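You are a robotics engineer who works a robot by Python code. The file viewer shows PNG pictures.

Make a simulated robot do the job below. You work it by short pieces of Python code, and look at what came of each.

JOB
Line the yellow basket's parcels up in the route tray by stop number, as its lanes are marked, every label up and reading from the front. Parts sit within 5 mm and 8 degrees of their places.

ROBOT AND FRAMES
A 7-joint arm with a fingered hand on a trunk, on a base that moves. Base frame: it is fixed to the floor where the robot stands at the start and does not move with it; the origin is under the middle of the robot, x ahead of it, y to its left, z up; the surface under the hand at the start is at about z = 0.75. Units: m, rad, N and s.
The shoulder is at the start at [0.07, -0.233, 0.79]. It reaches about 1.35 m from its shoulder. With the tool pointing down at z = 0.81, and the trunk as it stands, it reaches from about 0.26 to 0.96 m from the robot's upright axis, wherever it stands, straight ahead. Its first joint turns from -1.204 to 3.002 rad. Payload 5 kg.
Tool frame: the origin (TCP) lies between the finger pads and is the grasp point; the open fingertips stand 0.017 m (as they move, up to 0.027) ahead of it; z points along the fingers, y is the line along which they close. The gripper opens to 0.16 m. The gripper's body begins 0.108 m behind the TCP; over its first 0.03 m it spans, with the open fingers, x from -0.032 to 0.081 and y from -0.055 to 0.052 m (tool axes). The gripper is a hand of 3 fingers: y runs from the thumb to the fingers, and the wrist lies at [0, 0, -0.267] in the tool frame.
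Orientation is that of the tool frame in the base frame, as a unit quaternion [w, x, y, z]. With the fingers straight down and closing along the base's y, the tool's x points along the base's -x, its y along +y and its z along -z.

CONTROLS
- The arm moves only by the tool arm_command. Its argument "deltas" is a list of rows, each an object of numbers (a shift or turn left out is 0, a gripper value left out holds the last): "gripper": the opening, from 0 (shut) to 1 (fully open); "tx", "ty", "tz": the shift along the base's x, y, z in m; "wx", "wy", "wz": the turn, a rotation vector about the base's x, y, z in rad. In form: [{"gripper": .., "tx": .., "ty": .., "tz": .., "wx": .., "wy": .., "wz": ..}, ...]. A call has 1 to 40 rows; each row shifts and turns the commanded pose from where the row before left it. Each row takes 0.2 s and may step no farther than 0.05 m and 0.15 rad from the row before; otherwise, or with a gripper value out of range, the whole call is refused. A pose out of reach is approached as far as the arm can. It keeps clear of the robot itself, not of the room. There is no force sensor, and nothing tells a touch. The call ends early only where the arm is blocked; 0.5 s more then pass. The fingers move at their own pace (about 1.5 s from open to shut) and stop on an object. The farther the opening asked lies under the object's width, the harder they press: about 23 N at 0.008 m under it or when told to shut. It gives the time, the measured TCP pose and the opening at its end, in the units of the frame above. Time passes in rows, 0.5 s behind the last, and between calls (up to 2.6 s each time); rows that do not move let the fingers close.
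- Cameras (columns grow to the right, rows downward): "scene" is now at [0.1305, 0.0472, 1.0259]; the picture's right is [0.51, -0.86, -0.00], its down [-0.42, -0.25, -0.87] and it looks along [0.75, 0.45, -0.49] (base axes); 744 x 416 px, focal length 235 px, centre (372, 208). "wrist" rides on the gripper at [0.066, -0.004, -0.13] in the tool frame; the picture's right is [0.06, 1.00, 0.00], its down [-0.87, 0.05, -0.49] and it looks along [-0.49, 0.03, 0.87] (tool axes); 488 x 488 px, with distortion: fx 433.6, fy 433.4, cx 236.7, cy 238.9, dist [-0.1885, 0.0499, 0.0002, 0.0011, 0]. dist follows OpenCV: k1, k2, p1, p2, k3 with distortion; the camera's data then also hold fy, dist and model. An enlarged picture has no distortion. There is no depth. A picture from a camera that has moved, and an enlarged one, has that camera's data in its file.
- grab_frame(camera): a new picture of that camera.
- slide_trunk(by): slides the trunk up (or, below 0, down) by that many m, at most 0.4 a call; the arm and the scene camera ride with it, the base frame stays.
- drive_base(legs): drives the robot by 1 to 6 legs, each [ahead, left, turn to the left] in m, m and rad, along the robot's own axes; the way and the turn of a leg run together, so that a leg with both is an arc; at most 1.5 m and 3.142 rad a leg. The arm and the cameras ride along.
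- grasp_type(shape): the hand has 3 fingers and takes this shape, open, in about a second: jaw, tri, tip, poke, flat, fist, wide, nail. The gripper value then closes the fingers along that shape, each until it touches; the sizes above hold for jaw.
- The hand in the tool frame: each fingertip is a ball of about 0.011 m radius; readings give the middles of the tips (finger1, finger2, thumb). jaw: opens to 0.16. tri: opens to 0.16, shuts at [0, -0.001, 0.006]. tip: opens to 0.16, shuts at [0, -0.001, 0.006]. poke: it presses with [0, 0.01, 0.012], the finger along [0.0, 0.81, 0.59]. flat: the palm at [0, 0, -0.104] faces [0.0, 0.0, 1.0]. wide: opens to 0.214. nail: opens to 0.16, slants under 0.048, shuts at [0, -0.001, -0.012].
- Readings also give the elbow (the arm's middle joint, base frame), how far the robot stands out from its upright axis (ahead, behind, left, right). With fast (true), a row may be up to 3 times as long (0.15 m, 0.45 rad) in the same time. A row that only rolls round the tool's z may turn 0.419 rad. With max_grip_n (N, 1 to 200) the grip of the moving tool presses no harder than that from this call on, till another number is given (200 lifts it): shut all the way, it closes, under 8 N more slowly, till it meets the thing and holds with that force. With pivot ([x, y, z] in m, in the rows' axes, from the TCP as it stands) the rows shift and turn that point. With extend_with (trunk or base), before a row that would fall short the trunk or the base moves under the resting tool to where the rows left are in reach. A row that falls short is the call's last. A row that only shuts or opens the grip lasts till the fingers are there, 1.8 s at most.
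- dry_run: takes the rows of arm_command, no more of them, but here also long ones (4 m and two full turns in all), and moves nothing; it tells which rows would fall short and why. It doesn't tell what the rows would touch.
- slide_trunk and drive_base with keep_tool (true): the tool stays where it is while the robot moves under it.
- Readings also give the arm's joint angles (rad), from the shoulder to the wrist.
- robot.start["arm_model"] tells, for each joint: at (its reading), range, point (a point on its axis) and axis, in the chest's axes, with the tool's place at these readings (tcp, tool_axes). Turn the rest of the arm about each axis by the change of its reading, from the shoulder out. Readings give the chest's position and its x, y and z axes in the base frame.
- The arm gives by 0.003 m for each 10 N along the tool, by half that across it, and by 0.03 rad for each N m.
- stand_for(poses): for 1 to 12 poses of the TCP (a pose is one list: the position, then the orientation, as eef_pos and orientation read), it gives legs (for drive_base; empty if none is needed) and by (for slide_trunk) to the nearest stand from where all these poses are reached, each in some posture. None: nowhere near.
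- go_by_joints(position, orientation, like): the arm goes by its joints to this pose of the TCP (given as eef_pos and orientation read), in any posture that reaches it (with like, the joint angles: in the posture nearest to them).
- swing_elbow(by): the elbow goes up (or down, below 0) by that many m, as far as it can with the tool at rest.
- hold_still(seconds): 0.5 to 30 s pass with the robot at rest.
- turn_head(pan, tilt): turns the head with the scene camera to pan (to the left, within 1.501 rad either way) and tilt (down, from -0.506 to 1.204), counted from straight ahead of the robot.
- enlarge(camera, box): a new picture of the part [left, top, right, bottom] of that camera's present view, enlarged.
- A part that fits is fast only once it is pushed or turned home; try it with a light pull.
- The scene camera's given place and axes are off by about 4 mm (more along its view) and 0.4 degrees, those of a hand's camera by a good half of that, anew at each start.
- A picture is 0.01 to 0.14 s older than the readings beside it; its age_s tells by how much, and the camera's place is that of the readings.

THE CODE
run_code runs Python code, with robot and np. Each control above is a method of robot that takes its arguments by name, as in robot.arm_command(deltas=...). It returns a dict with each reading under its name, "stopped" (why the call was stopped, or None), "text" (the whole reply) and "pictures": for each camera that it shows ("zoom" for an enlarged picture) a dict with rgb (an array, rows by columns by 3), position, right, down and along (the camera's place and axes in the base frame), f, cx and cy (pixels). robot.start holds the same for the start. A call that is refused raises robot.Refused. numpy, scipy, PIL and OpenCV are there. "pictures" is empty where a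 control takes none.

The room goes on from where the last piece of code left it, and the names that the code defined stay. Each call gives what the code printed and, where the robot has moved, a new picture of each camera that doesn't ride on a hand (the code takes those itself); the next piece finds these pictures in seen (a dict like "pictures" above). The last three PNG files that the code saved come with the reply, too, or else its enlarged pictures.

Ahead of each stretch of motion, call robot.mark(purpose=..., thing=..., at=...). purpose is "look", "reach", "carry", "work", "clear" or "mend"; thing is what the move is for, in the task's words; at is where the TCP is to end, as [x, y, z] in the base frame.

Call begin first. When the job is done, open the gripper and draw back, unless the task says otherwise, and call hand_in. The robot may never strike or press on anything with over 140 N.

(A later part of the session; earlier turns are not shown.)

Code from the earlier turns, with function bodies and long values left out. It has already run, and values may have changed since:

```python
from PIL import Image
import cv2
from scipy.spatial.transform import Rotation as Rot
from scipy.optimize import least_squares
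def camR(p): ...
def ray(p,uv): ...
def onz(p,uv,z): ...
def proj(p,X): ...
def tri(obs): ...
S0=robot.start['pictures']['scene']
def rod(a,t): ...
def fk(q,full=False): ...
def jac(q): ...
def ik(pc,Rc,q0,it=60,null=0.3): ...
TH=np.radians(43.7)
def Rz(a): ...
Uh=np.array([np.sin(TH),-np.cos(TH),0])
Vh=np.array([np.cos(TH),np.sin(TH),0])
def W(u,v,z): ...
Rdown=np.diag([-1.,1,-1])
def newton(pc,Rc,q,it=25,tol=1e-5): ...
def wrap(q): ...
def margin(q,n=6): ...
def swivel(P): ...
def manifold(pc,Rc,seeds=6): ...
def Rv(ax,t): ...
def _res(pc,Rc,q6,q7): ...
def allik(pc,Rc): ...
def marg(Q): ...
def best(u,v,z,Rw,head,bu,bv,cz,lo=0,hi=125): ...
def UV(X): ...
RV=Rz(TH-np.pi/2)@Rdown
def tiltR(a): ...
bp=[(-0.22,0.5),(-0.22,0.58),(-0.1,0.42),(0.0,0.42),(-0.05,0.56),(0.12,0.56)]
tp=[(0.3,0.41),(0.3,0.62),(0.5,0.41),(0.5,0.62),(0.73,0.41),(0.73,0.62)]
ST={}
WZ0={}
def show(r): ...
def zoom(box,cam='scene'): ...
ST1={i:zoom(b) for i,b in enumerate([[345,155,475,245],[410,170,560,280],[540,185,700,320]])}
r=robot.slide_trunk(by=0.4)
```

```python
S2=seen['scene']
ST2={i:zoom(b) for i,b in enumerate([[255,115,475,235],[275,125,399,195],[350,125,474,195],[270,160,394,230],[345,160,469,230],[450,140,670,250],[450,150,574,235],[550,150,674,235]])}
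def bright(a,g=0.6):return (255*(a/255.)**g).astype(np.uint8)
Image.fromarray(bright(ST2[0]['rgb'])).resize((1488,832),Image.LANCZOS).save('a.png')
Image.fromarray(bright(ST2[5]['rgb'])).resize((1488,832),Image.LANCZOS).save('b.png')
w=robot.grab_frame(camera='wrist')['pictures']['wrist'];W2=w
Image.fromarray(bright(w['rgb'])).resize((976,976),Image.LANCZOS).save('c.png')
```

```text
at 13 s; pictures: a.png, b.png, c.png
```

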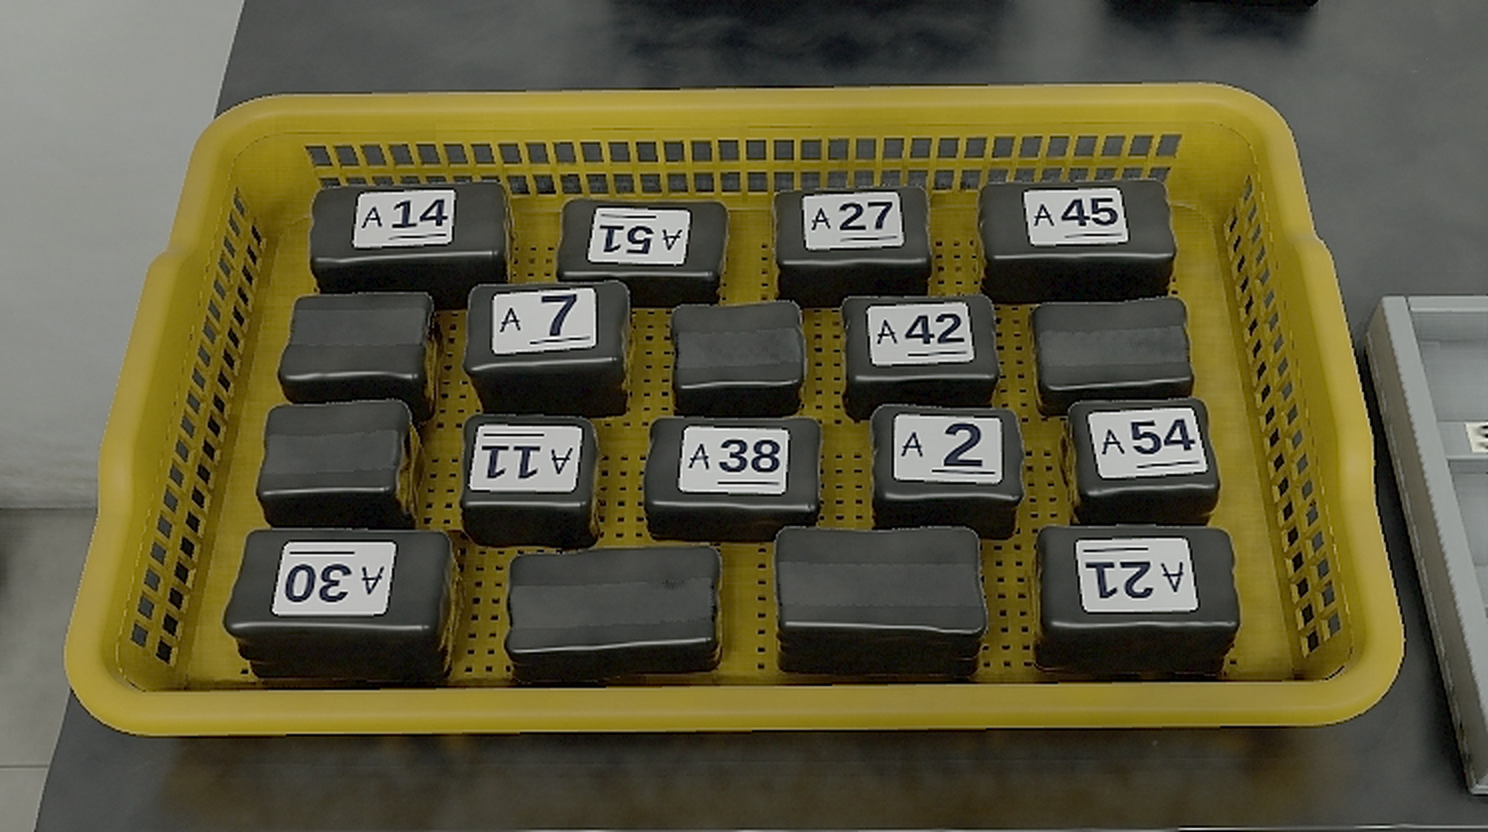

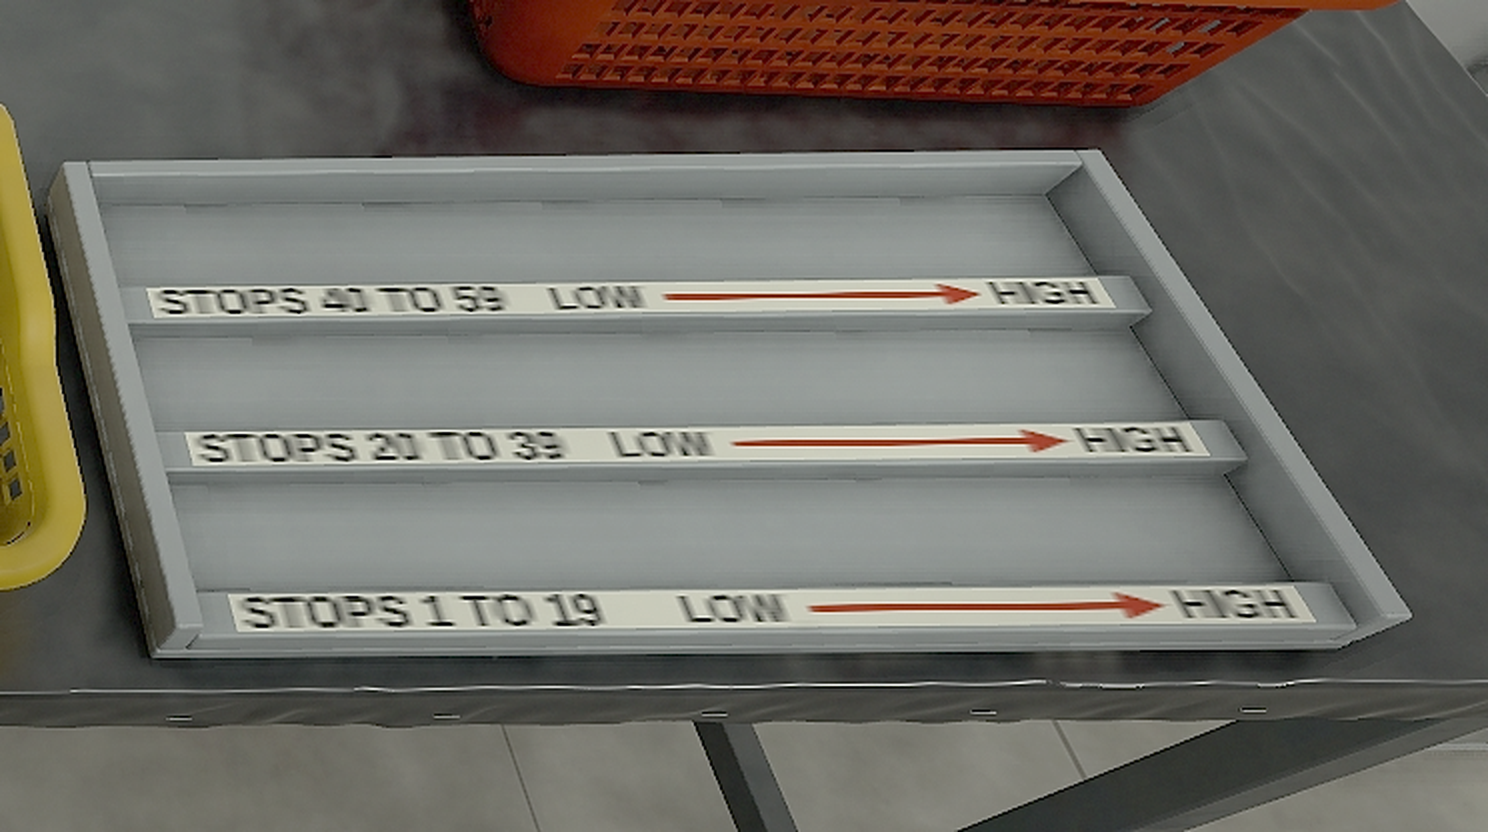

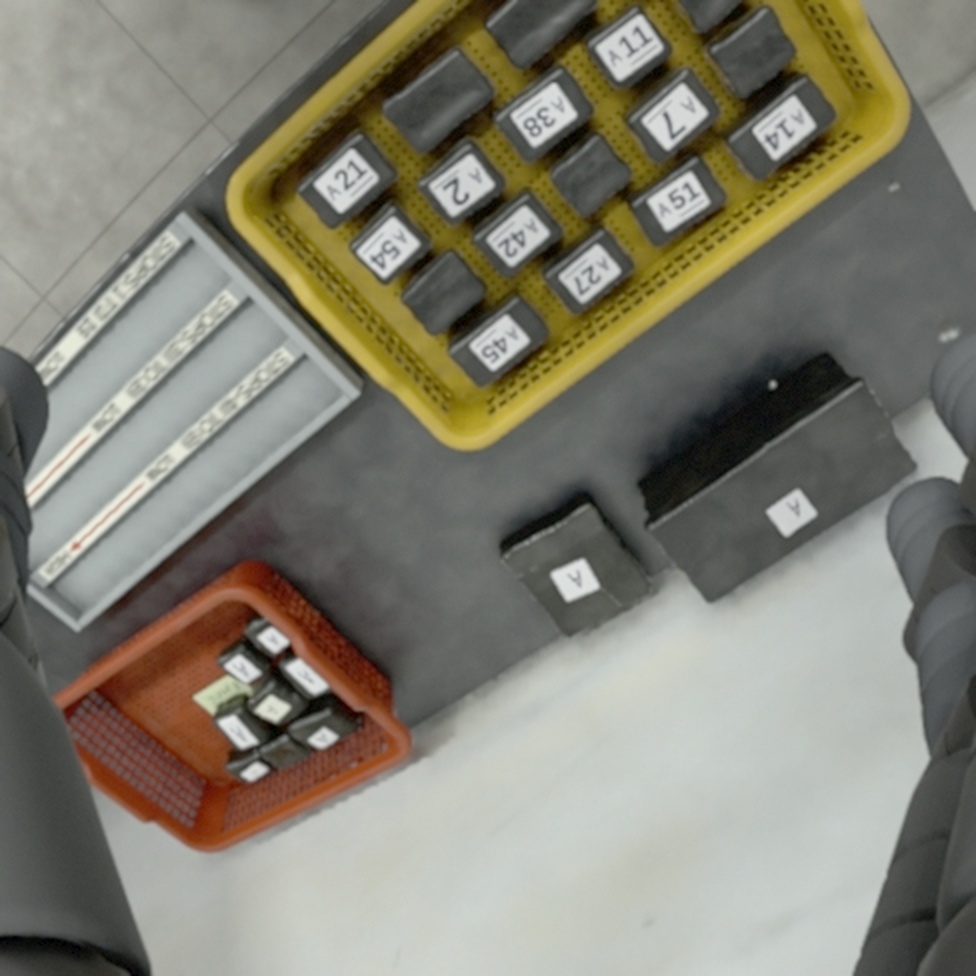

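```python
WZ2={i:zoom(b,'wrist') for i,b in enumerate([[130,20,290,180],[230,0,390,160],[300,0,460,160],[190,80,350,240],[0,90,200,290],[0,200,140,340]])}
pix={'14':(405,218),'51':(640,235),'27':(852,219),'45':(1075,216),'7':(545,320),'42':(922,335),'11':(526,458),'38':(735,458),'2':(948,448),'54':(1146,438),'30':(333,578),'21':(1136,575),
'Xa':(358,335),'Xb':(738,343),'Xc':(1110,345),'Xd':(333,448),'Xe':(614,600),'Xf':(880,580)}
AP={k:onz(ST2[0],(v[0]/2,v[1]/2),0.785)[0] for k,v in pix.items()}
for k in AP:print(k,UV(AP[k]))
def label_quad(p,X,size=0.024):
    img=p['rgb'].astype(np.float32).min(2);H,Wd=img.shape
    c=proj(p,X)[0]
    if not(5<c[0]<Wd-5 and 5<c[1]<H-5):return None
    g=cv2.GaussianBlur(img,(0,0),0.8)
    poly=proj(p,[X+a*size*Uh+b*size*.7*Vh for a,b in[(-1,-1),(1,-1),(1,1),(-1,1)]])
    mk=np.zeros((H,Wd),np.uint8);cv2.fillPoly(mk,[poly.astype(np.int32)],1)
    hi=np.percentile(g[mk>0],90);thr=hi*0.62
    n,lab,st,ce=cv2.connectedComponentsWithStats((g>thr).astype(np.uint8),connectivity=8)
    ids,cn=np.unique(lab[(mk>0)&(lab>0)],return_counts=True)
    if len(ids)==0:return None
    i=ids[cn.argmax()];x,y,w,h,_=st[i]
    if x<=1 or y<=1 or x+w>=Wd-1 or y+h>=H-1:return None
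    cs,_=cv2.findContours((lab==i).astype(np.uint8),cv2.RETR_EXTERNAL,cv2.CHAIN_APPROX_NONE)
    hull=cv2.convexHull(max(cs,key=len))[:,0,:].astype(float)
    # densify hull
    D=np.concatenate([np.linspace(hull[j],hull[(j+1)%len(hull)],max(2,int(np.linalg.norm(hull[j]-hull[(j+1)%len(hull)]))),endpoint=False) for j in range(len(hull))])
    P=UV(onz(p,D,X[2]))[:,:2]
    (cx,cy),(ww,hh),an=cv2.minAreaRect((P*1000).astype(np.float32))
    an=np.radians(an)
    while an>np.pi/4:an-=np.pi/2;ww,hh=hh,ww
    while an<-np.pi/4:an+=np.pi/2;ww,hh=hh,ww
    if not(30<ww<65 and 20<hh<50):return None
    L=(P*1000-[cx,cy])@np.array([[np.cos(an),-np.sin(an)],[np.sin(an),np.cos(an)]]);a=L[:,0]/ww*2;b=L[:,1]/hh*2
    sides=[(b<-.75)&(abs(a)<.8),(a>.75)&(abs(b)<.75),(b>.75)&(abs(a)<.8),(a<-.75)&(abs(b)<.75)]
    lines=[];cen=D.mean(0)
    for s in sides:
        if s.sum()<4:return None
        m=D[s].mean(0);nn=np.linalg.svd(D[s]-m,full_matrices=False)[2][1]
        if nn@(m-cen)<0:nn=-nn
        lines.append(np.r_[nn,-(nn@m+0.5)])
    out=[]
    for j in range(4):
        x=np.cross(lines[j-1],lines[j]);out.append(x[:2]/x[2])
    return np.array(out)  # (-,-),(+,-),(+,+),(-,+)
VIEWS=[('s','S0',p) for p in ST.values()]+[('s','S1',p) for p in ST1.values()]+[('s','S2',ST2[i]) for i in (1,2,3,4)]+[('w','W0',p) for p in WZ0.values()]+[('w','W2',WZ2[i]) for i in range(4)]
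LAB=[k for k in AP if k[0]!='X']
OBS=[]
for vi,(c,g,p) in enumerate(VIEWS):
    f=[]
    for k in LAB:
        q=label_quad(p,AP[k])
        if q is not None:OBS.append((vi,k,q));f.append(k)
    print(vi,g,f)
```

```text
14 [[-0.238   0.6809  0.785 ]]
51 [[-0.1177  0.669   0.785 ]]
27 [[-0.0104  0.6798  0.785 ]]
45 [[0.1032 0.6817 0.785 ]]
7 [[-0.1615  0.6133  0.785 ]]
42 [[0.0222 0.6036 0.785 ]]
11 [[-0.1639  0.5305  0.785 ]]
38 [[-0.0672  0.5304  0.785 ]]
2 [[0.0315 0.536  0.785 ]]
54 [[0.1239 0.5416 0.785 ]]
30 [[-0.2438  0.4653  0.785 ]]
21 [[0.1112 0.4665 0.785 ]]
Xa [[-0.2515  0.604   0.785 ]]
Xb [[-0.067   0.5988  0.785 ]]
Xc [[0.1126 0.5972 0.785 ]]
Xd [[-0.254   0.5363  0.785 ]]
Xe [[-0.1189  0.4539  0.785 ]]
Xf [[-0.002   0.4641  0.785 ]]
0 S0 ['14', '7', '11', '30']
1 S0 ['14', '51', '27', '7', '42', '11', '38', '2']
2 S0 ['27', '45', '42', '2', '54', '21']
3 S0 []
4 S0 []
5 S1 ['14', '51', '7', '11', '30']
6 S1 ['14', '51', '27', '7', '42', '11', '38', '2']
7 S1 ['27', '45', '42', '2', '54', '21']
8 S2 ['14', '51', '27', '7', '42', '11', '38']
9 S2 ['27', '45', '42', '38', '2', '54']
10 S2 ['11', '38', '30']
11 S2 ['38', '2', '54', '21']
12 W0 ['2', '21']
13 W0 ['51', '7', '42', '11', '38']
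14 W0 ['45', '42', '2', '54']
15 W0 ['54']
16 W2 ['42', '38', '2', '54', '21']
17 W2 ['51', '27', '7', '42', '11', '38']
18 W2 ['14', '51', '7', '11']
19 W2 ['27', '45', '42']
at 13 s; pictures: 038_zoom.png, 039_zoom.png, 040_zoom.png
```

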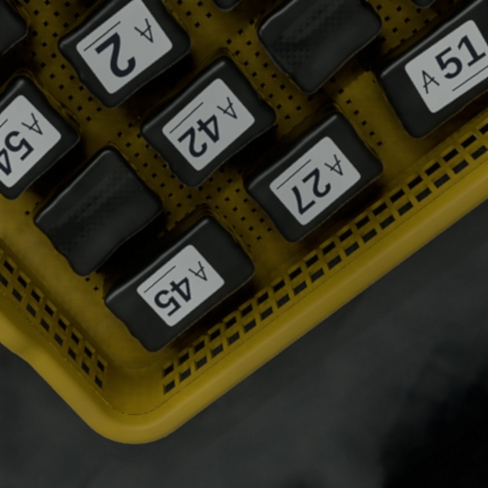

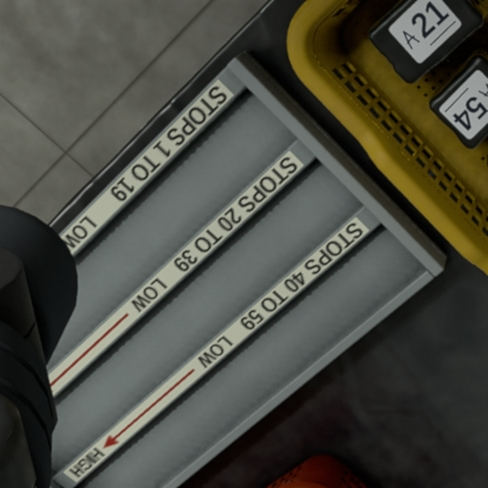

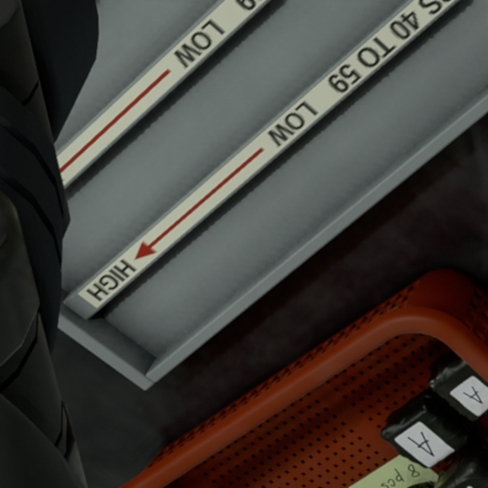

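```python
def adj(p,m,n=None):
    q=dict(p);R=camR(p);pos=np.array(p['position'])+R@m[:3];R=R@Rot.from_rotvec(m[3:]).as_matrix()
    if n is not None:
        pos=pos+n[:3];R=Rot.from_rotvec(n[3:]).as_matrix()@R
    q['position']=pos;q['right'],q['down'],q['along']=R.T;return q
def bundle(VIEWS,OBS,AP):
    groups=sorted(set(g for c,g,p in VIEWS));keys=sorted(set(k for _,k,_ in OBS))
    X0=np.array([[AP[k]+a*.023*Uh+b*.017*Vh for a,b in[(-1,-1),(1,-1),(1,1),(-1,1)]] for k in keys])
    ng=len(groups)
    def un(x):return {'s':x[:6],'w':x[6:12]},dict(zip(groups,x[12:12+6*ng].reshape(-1,6))),dict(zip(keys,x[12+6*ng:].reshape(-1,4,3)))
    def f(x):
        M,N,X=un(x);r=[]
        for vi,(c,g,p) in enumerate(VIEWS):
            ob=[(k,q) for v,k,q in OBS if v==vi]
            if not ob:continue
            r.append((proj(adj(p,M[c],N[g]),np.concatenate([X[k] for k,q in ob]))-np.concatenate([q for k,q in ob])).ravel()/0.7)
        r.append(M['s']/np.array([.003,.003,.005,.005,.005,.005]));r.append(M['w']/np.array([.002,.002,.003,.003,.003,.003]))
        for g in groups:r.append(N[g]/(np.array([.0005]*3+[.001]*3) if g[0]=='S' else np.array([.0005]*3+[.0015]*3)))
        return np.concatenate(r)
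    s=least_squares(f,np.r_[np.zeros(12+6*ng),X0.ravel()],loss='soft_l1',x_scale=0.001,max_nfev=30)
    return un(s.x)+(s,)
MO,NO,LX,s=bundle(VIEWS,OBS,AP)
print(MO);print(NO);print('rms',np.sqrt((s.fun**2).mean()),np.abs(s.fun).max())
for k in LAB:
    L=UV(LX[k]);d=(L[1]-L[0]+L[2]-L[3])/2;e=(L[3]-L[0]+L[2]-L[1])/2
    print(k,L.mean(0),'size %.4f %.4f yaw %.1f %.1f'%(np.linalg.norm(d),np.linalg.norm(e),np.degrees(np.arctan2(d[1],d[0])),np.degrees(np.arctan2(-e[0],e[1]))),L[:,2])
```

```text
{'s': array([ 0.0019, -0.0006,  0.0147,  0.0006, -0.0045,  0.0069]), 'w': array([-0.0059,  0.0011,  0.0053,  0.0003, -0.0011,  0.0045])}
{'S0': array([ 0.0004, -0.0003,  0.0001, -0.0006, -0.0006,  0.0001]), 'S1': array([-0.0007, -0.0015, -0.0002, -0.0008,  0.0002, -0.0001]), 'S2': array([ 0.0003,  0.001 , -0.0001,  0.0032,  0.0002, -0.0007]), 'W0': array([ 0.0002, -0.0001, -0.0002, -0.0002,  0.0001, -0.0008]), 'W2': array([-0.0001,  0.    ,  0.0002,  0.0004,  0.    , -0.0001])}
rms 0.7234319984786857 10.318207402527996
14 [-0.2356  0.6788  0.7897] size 0.0488 0.0372 yaw 2.4 2.2 [0.7894 0.7896 0.79   0.7898]
51 [-0.12    0.6782  0.776 ] size 0.0488 0.0372 yaw -3.6 -3.5 [0.7764 0.7753 0.776  0.7762]
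27 [-0.0127  0.6793  0.784 ] size 0.0488 0.0371 yaw 2.2 2.1 [0.7839 0.7837 0.7843 0.7839]
45 [0.0981 0.6779 0.7862] size 0.0490 0.0371 yaw 1.4 1.5 [0.786  0.786  0.7864 0.7862]
7 [-0.1602  0.6078  0.7939] size 0.0488 0.0370 yaw 4.6 4.5 [0.7937 0.7937 0.7939 0.7942]
42 [0.0179 0.6074 0.782 ] size 0.0489 0.0371 yaw 2.3 2.3 [0.7819 0.7821 0.782  0.7819]
11 [-0.165   0.5365  0.782 ] size 0.0488 0.0369 yaw -2.0 -2.1 [0.7815 0.7822 0.7821 0.7822]
38 [-0.07    0.5357  0.7799] size 0.0488 0.0369 yaw -2.9 -2.9 [0.7798 0.7804 0.7799 0.7797]
2 [0.027  0.5362 0.7862] size 0.0487 0.0369 yaw -3.4 -3.3 [0.7863 0.786  0.7863 0.7863]
54 [0.1165 0.5355 0.7902] size 0.0488 0.0369 yaw 3.4 3.7 [0.7899 0.7903 0.7902 0.7903]
30 [-0.2389  0.4639  0.7961] size 0.0485 0.0369 yaw -0.2 -0.4 [0.7961 0.7961 0.7958 0.7964]
21 [0.1032 0.4641 0.7922] size 0.0487 0.0369 yaw 0.3 0.4 [0.7923 0.7921 0.7924 0.792 ]
at 13 s; pictures: none, as the robot has not moved
```

```python
def C(p,g=None,cam=None):
    cam=cam or ('w' if (g and g[0]=='W') else 's')
    return adj(p,MO[cam],NO.get(g) if g else None)
def big(p,name,s=2,g=0.6):
    a=bright(p['rgb'],g);Image.fromarray(a).resize((a.shape[1]*s,a.shape[0]*s),Image.BICUBIC).save(name)
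big(ST2[6],'a.png');big(ST[3],'b.png');big(ST[4],'c.png')
```

```text
at 13 s; pictures: a.png, b.png, c.png
```

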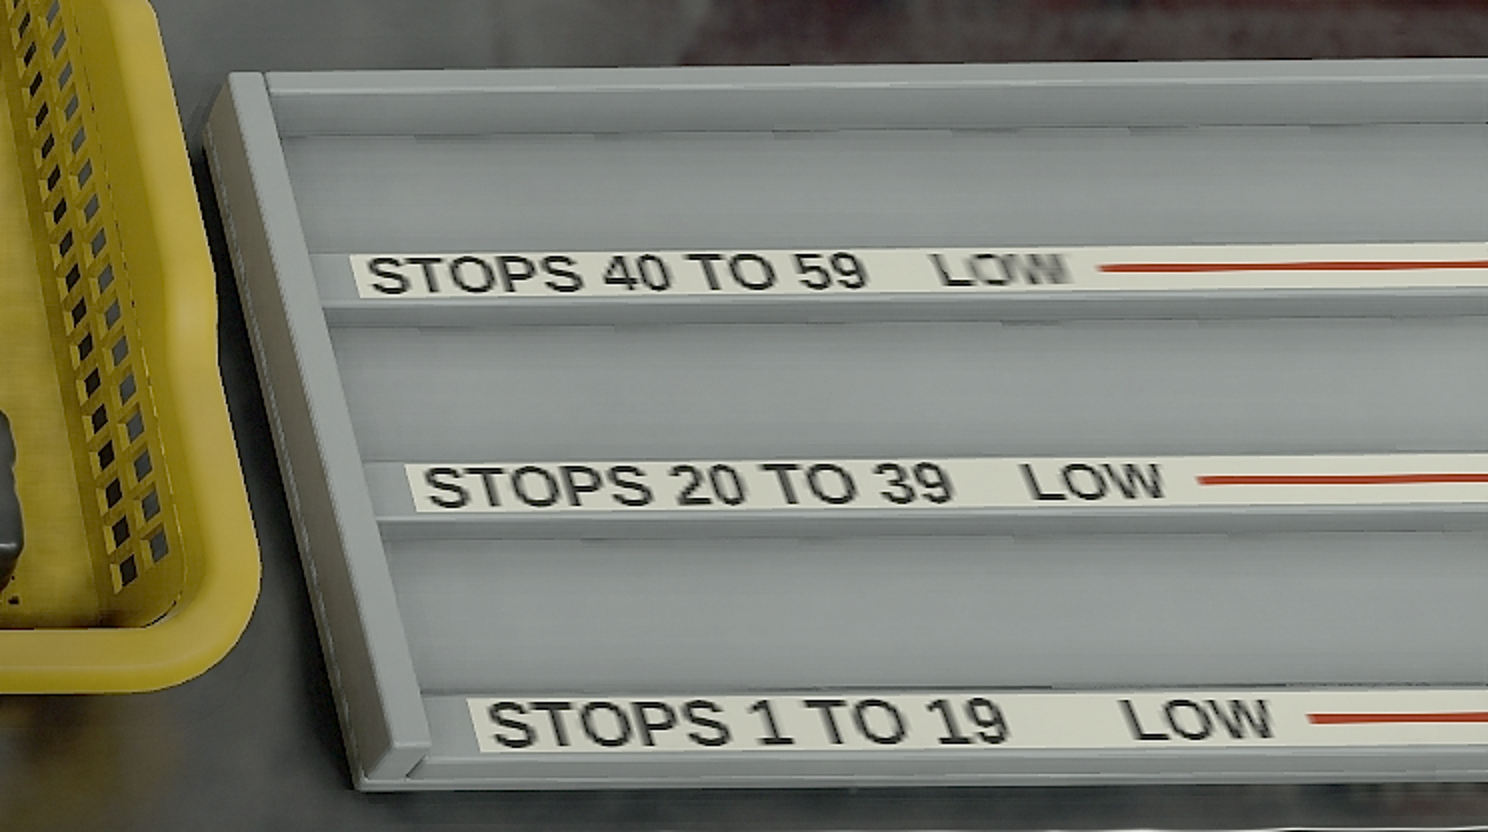

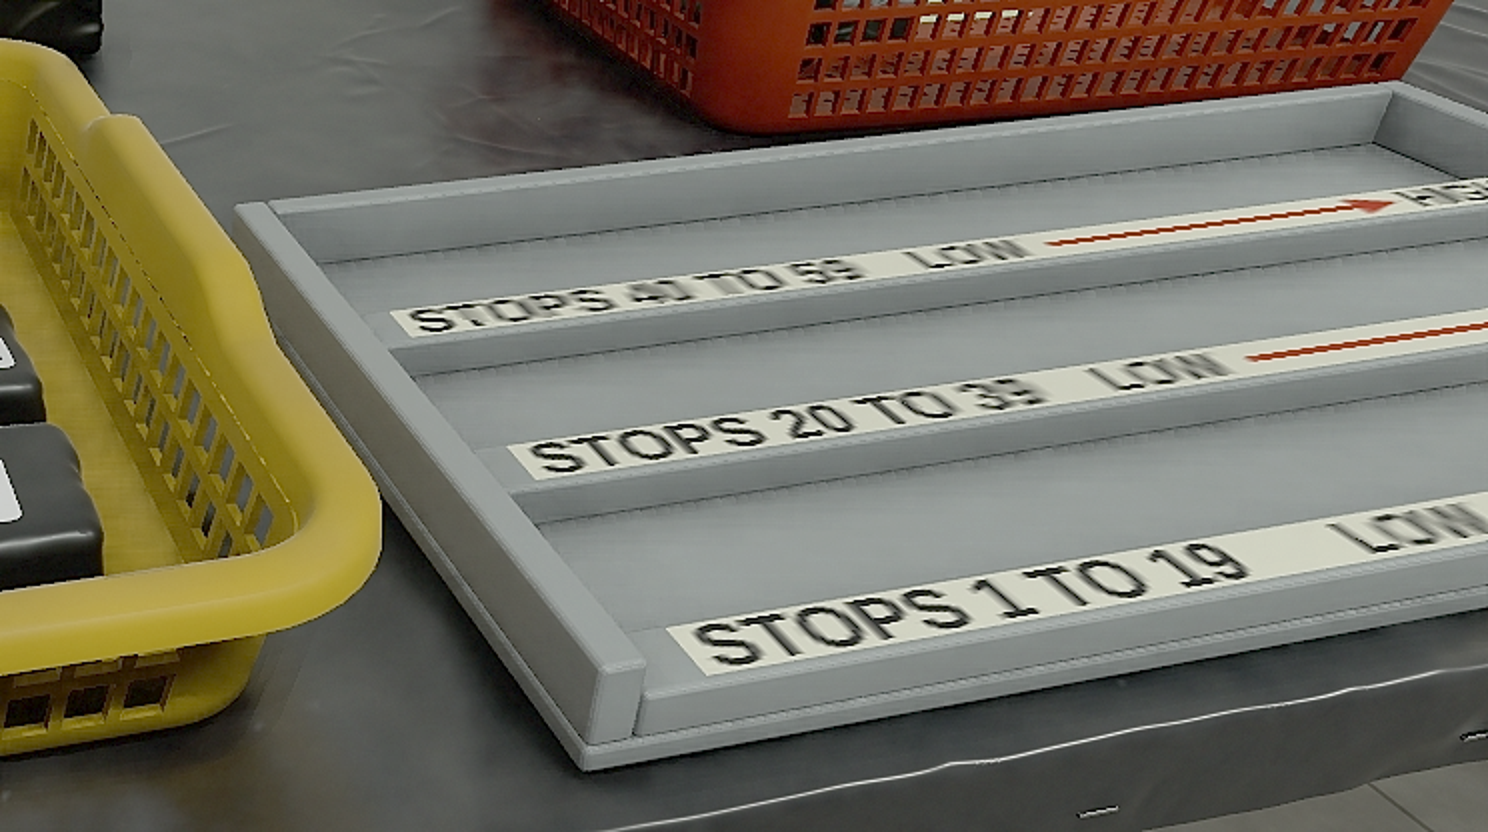

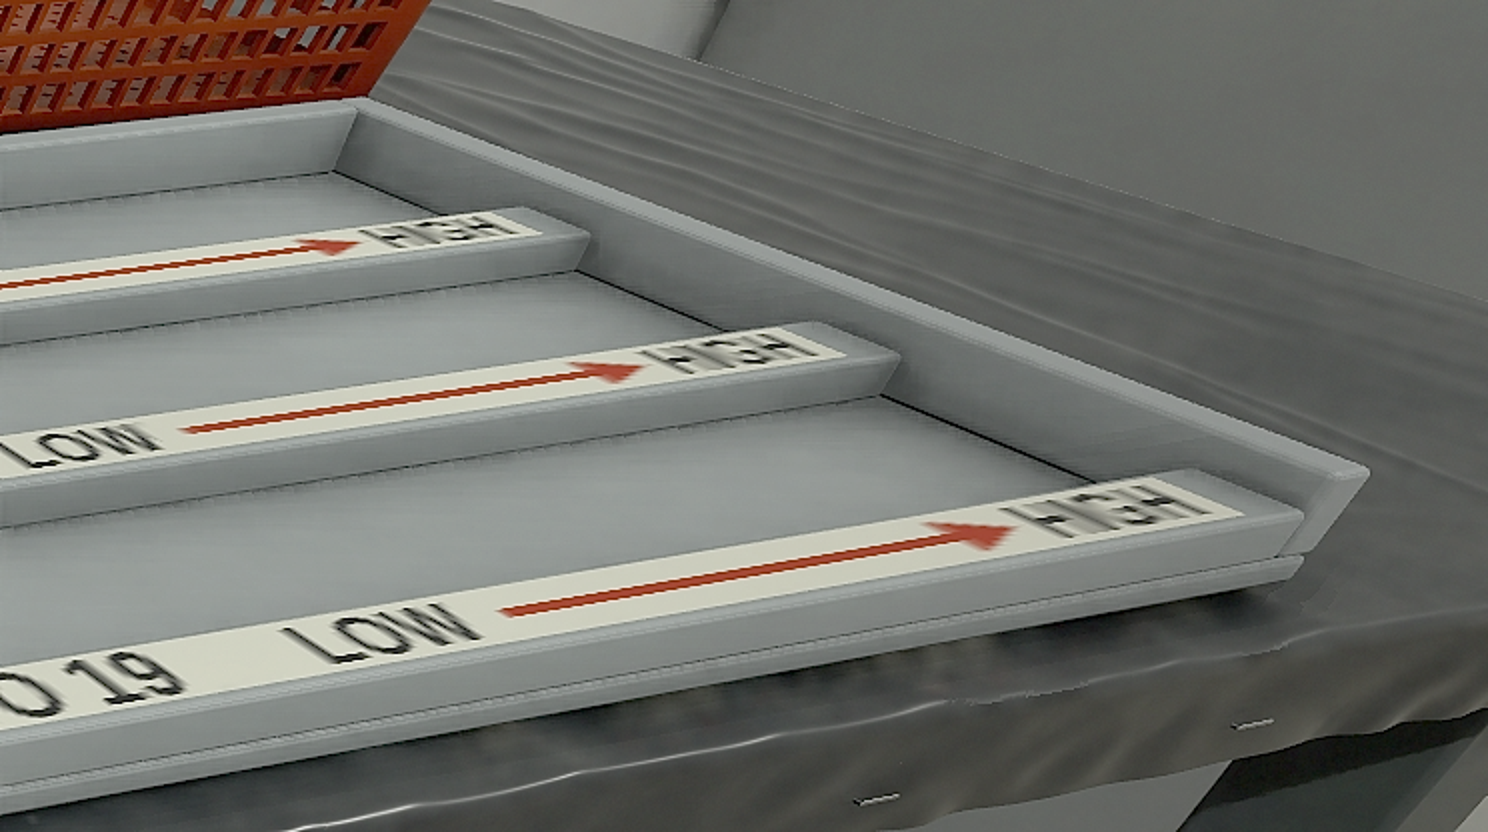

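```python
big(ST2[7],'a.png');big(WZ2[4],'b.png');big(WZ2[5],'c.png')
```

```text
at 13 s; pictures: a.png, b.png, c.png
```

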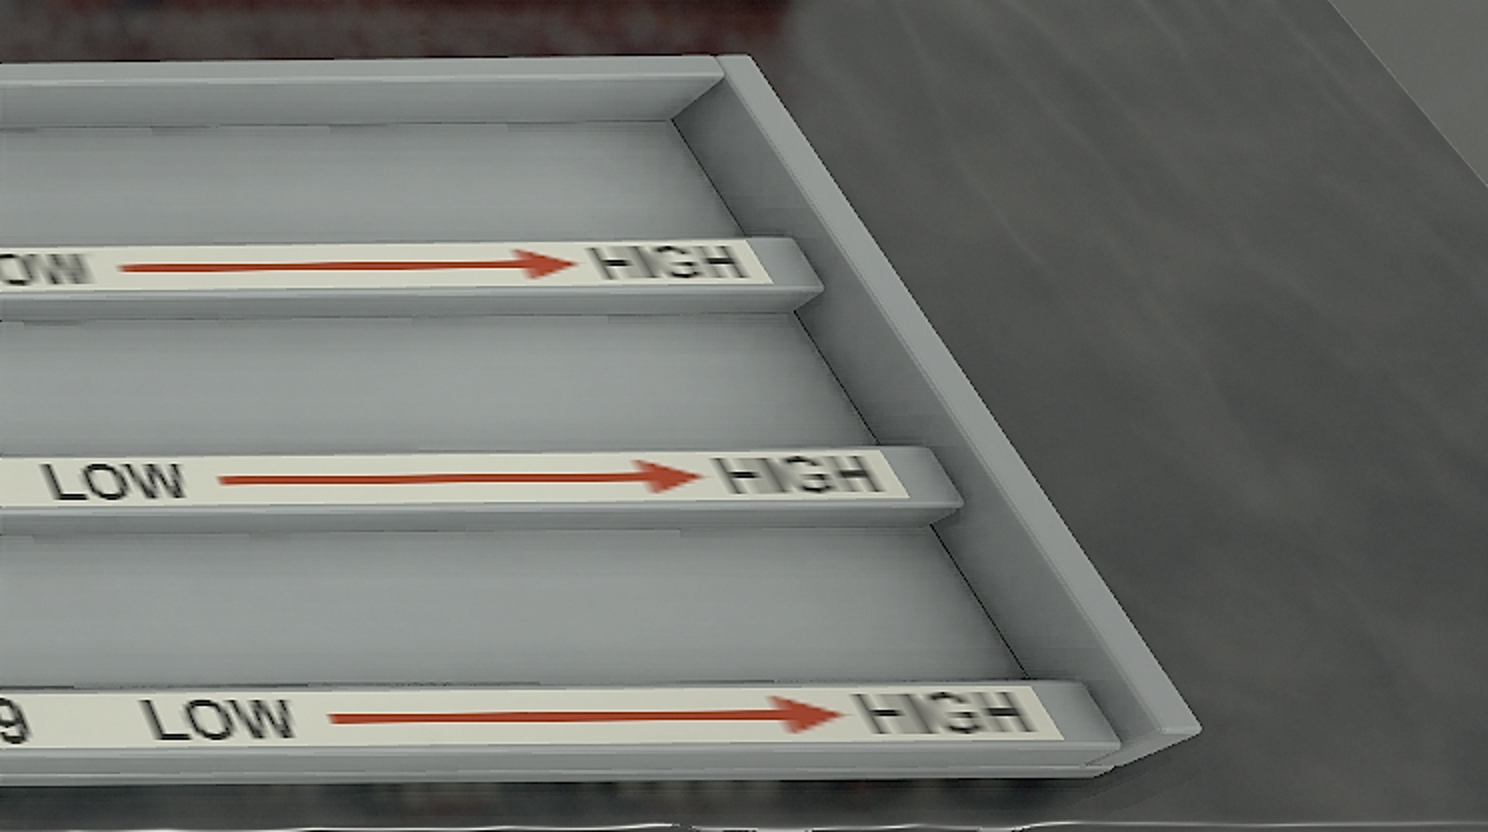

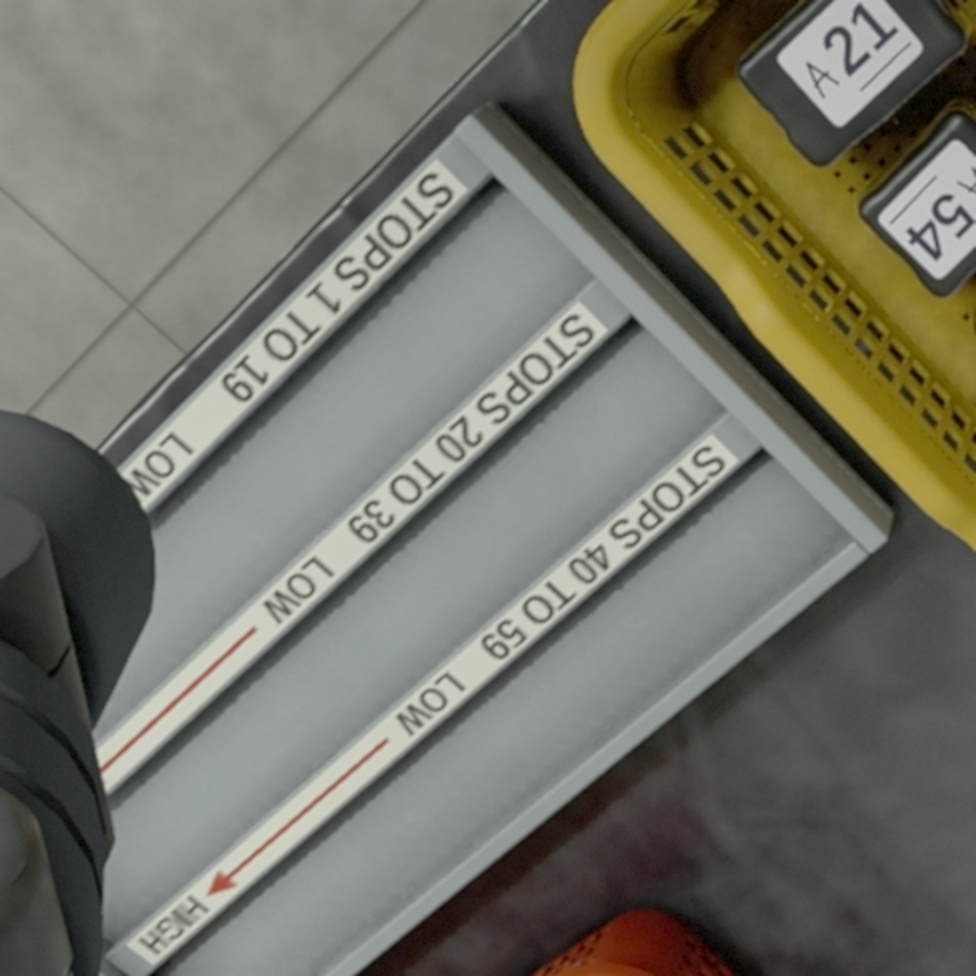

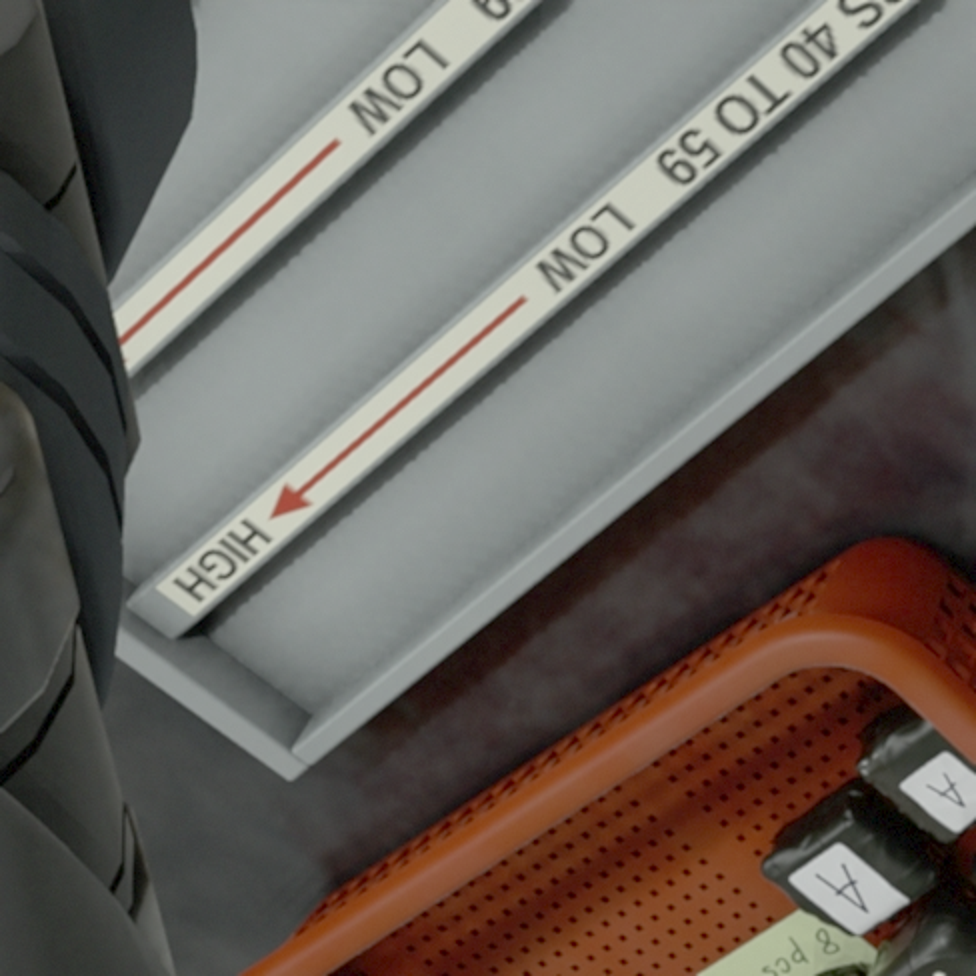

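```python
VV={'L2':('s','S2',ST2[6]),'R2':('s','S2',ST2[7]),'L0':('s','S0',ST[3]),'R0':('s','S0',ST[4]),'LW':('w','W2',WZ2[4]),'RW':('w','W2',WZ2[5])}
TP={
's1Lf':{'L2':(480,752),'L0':(704,676),'LW':(437,159)},
's1Lb':{'L2':(467,699),'L0':(665,628),'LW':(469,189)},
's2Lf':{'L2':(416,512),'L0':(535,480),'LW':(579,301)},
's2Lb':{'L2':(405,465),'L0':(506,447),'LW':(609,329)},
's3Lf':{'L2':(360,298),'L0':(411,337),'LW':(712,433)},
's3Lb':{'L2':(350,255),'L0':(390,313),'LW':(739,459)},
's1Rf':{'R2':(1064,740),'R0':(1245,515)},
's1Rb':{'R2':(1032,686),'R0':(1152,477)},
's2Rf':{'R2':(909,498),'R0':(847,356)},
's2Rb':{'R2':(880,450),'R0':(780,328)},
's3Rf':{'R2':(772,283),'R0':(543,233),'RW':(156,588),'LW':(127,944)},
's3Rb':{'R2':(746,240),'R0':(491,212),'RW':(198,617),'LW':(153,965)},
'floorBR':{'R2':(671,120),'R0':(333,171),'L0':(1375,143),'RW':(311,713)},
'floor3R':{'R2':(794,311),'R0':(576,270)},
'floor2R':{'R2':(930,524),'R0':(880,394)},
'rail3Rf':{'R2':(824,289),'R0':(591,233),'RW':(128,603)},
'rail2Rf':{'R2':(963,504),'R0':(902,356)},
'rail1Rf':{'R2':(1121,746),'R0':(1305,514)},
'rail3Rb':{'R2':(793,237),'R0':(526,207),'RW':(175,639)},
'rail2Rb':{'R2':(928,446),'R0':(819,321)},
'rail1Rb':{'R2':(1083,681),'R0':(1195,468)},
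'wallBRo':{'R2':(750,55),'R0':(364,97),'RW':(291,782),'L0':(1401,82)},
'wallBRi':{'R2':(725,77),'R0':(357,108),'RW':(293,748)},
'wallFRo':{'R2':(1201,729),'R0':(1371,471)},
'wallBLo':{'L2':(230,72),'L0':(235,205),'LW':(887,540)},
'wallBLi':{'L2':(269,92),'L0':(277,215),'LW':(853,541)},
'wallFLo':{'L2':(392,746),'L0':(600,671),'LW':(470,112)},
'wallFLi':{'L2':(430,745),'L0':(646,663),'LW':(454,126)},
'baseFL':{'L2':(358,791),'L0':(586,772)},
}
def half(uv):return (uv[0]/2-.25,uv[1]/2-.25)
TX={}
for k,d in TP.items():
    X,e=tri([(C(VV[v][2],VV[v][1]),half(uv)) for v,uv in d.items()]);TX[k]=X
    print(k,UV(X),np.round(e,4))
```

```text
s1Lf [[0.2723 0.3837 0.7675]] [0.0003 0.0001 0.0003]
s1Lb [[0.2722 0.4005 0.7679]] [0.0005 0.0004 0.0009]
s2Lf [[0.2723 0.4636 0.7681]] [0.0001 0.0002 0.0003]
s2Lb [[0.2724 0.4806 0.7678]] [0.0005 0.0003 0.0008]
s3Lf [[0.2723 0.5437 0.7683]] [0.0003 0.0003 0.0006]
s3Lb [[0.2726 0.5606 0.768 ]] [0.0007 0.0005 0.001 ]
s1Rf [[0.7143 0.3823 0.7689]] [0.0001 0.0001]
s1Rb [[0.7153 0.3996 0.7687]] [0.0001 0.0001]
s2Rf [[0.7146 0.463  0.7687]] [0.0002 0.0002]
s2Rb [[0.7154 0.48   0.7686]] [0.0005 0.0005]
s3Rf [[0.7132 0.5431 0.7691]] [0.0007 0.0009 0.0006 0.001 ]
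s3Rb [[0.7145 0.5607 0.7683]] [0.0008 0.0016 0.0019 0.0006]
floorBR [[0.73   0.62   0.7566]] [0.001  0.0001 0.0009 0.0009]
floor3R [[0.7331 0.5419 0.7553]] [0.0003 0.0003]
floor2R [[0.7322 0.4613 0.7558]] [0.0003 0.0003]
rail3Rf [[0.7284 0.5405 0.7688]] [0.0008 0.0008 0.0014]
rail2Rf [[0.7307 0.4609 0.7679]] [0.0005 0.0005]
rail1Rf [[0.7303 0.3804 0.768 ]] [0.0004 0.0004]
rail3Rb [[0.7304 0.5618 0.768 ]] [0.0009 0.0012 0.0019]
rail2Rb [[0.7312 0.4813 0.7683]] [0.0007 0.0007]
rail1Rb [[0.7313 0.4009 0.7683]] [0.0004 0.0004]
wallBRo [[0.7436 0.6302 0.7778]] [0.0006 0.0004 0.0015 0.0012]
wallBRi [[0.7281 0.6202 0.7791]] [0.001  0.0006 0.0015]
wallFRo [[0.743  0.3808 0.7778]] [0.0005 0.0005]
wallBLo [[0.2445 0.6311 0.7772]] [0.0003 0.0002 0.0004]
wallBLi [[0.2566 0.6218 0.7767]] [0.0009 0.0005 0.0004]
wallFLo [[0.2427 0.3807 0.7777]] [0.0003 0.0001 0.0002]
wallFLi [[0.2526 0.3801 0.7787]] [0.0007 0.0006 0.001 ]
baseFL [[0.2446 0.3809 0.7469]] [0.0001 0.0001]
at 13 s; pictures: none, as the robot has not moved
```

```python
from PIL import ImageDraw
def ortho(p,u0,u1,v0,v1,z,res=0.00025,g=0.55):
    us=np.arange(u0,u1,res)+res/2;vs=np.arange(v1,v0,-res)-res/2
    UU,VVv=np.meshgrid(us,vs)
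    X=UU[...,None]*Uh+VVv[...,None]*Vh+np.array([0,0,z])
    m=proj(p,X.reshape(-1,3)).reshape(UU.shape+(2,)).astype(np.float32)
    return bright(cv2.remap(p['rgb'],m[...,0],m[...,1],cv2.INTER_CUBIC),g)
def bestview(views,X):
    b=None
    for p in views:
        c=proj(p,X)[0];H,Wd=p['rgb'].shape[:2];m=min(c[0],c[1],Wd-c[0],H-c[1])
        if b is None or m>b[0]:b=(m,p)
    return b[1]
PC={}
for k in AP:
    if k in LX:
        L=UV(LX[k]);d=(L[1]-L[0]+L[2]-L[3])/2;c=L.mean(0);PC[k]=dict(u=c[0],v=c[1],z=c[2],yaw=np.arctan2(d[1],d[0]))
for k,(u,v) in {'Xa':(-0.2515,0.6076),'Xb':(-0.069,0.6076),'Xc':(0.108,0.6076),'Xd':(-0.253,0.536),'Xe':(-0.121,0.464),'Xf':(-0.006,0.464)}.items():PC[k]=dict(u=u,v=v,z=0.785,yaw=0)
VS2=[C(ST2[i],'S2') for i in (1,2,3,4)];VW2=[C(WZ2[i],'W2') for i in range(4)];VW0=[C(p,'W0') for p in WZ0.values()];VS1=[C(p,'S1') for p in ST1.values()];VS0=[C(ST[i],'S0') for i in range(3)]
def sheet(views,keys,name,dz=0.003,cols=3,hw=0.06,hh=0.04):
    T=[]
    for k in keys:
        c=PC[k];p=bestview(views,W(c['u'],c['v'],c['z']))
        im=Image.fromarray(ortho(p,c['u']-hw,c['u']+hw-1e-6,c['v']-hh+1e-6,c['v']+hh,c['z']-dz));d=ImageDraw.Draw(im);d.text((3,3),k,fill=(255,0,0))
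        n=int(hw*100);m=int(hh*100)
        for i in range(-n,n+1):
            for j in range(-m,m+1):d.point([(im.width/2+40*i+a,im.height/2+40*j+b) for a,b in[(0,0),(1,0),(-1,0),(0,1),(0,-1)]],fill=(0,255,255))
        T.append(np.array(im))
    while len(T)%cols:T.append(T[0]*0)
    Image.fromarray(np.vstack([np.hstack(T[i:i+cols]) for i in range(0,len(T),cols)])).save(name)
K=list(PC)
sheet(VS2,K[:9],'a.png');sheet(VS2,K[9:],'b.png');sheet(VW2,K[:9],'c.png')
```

```text
at 13 s; pictures: a.png, b.png, c.png
```

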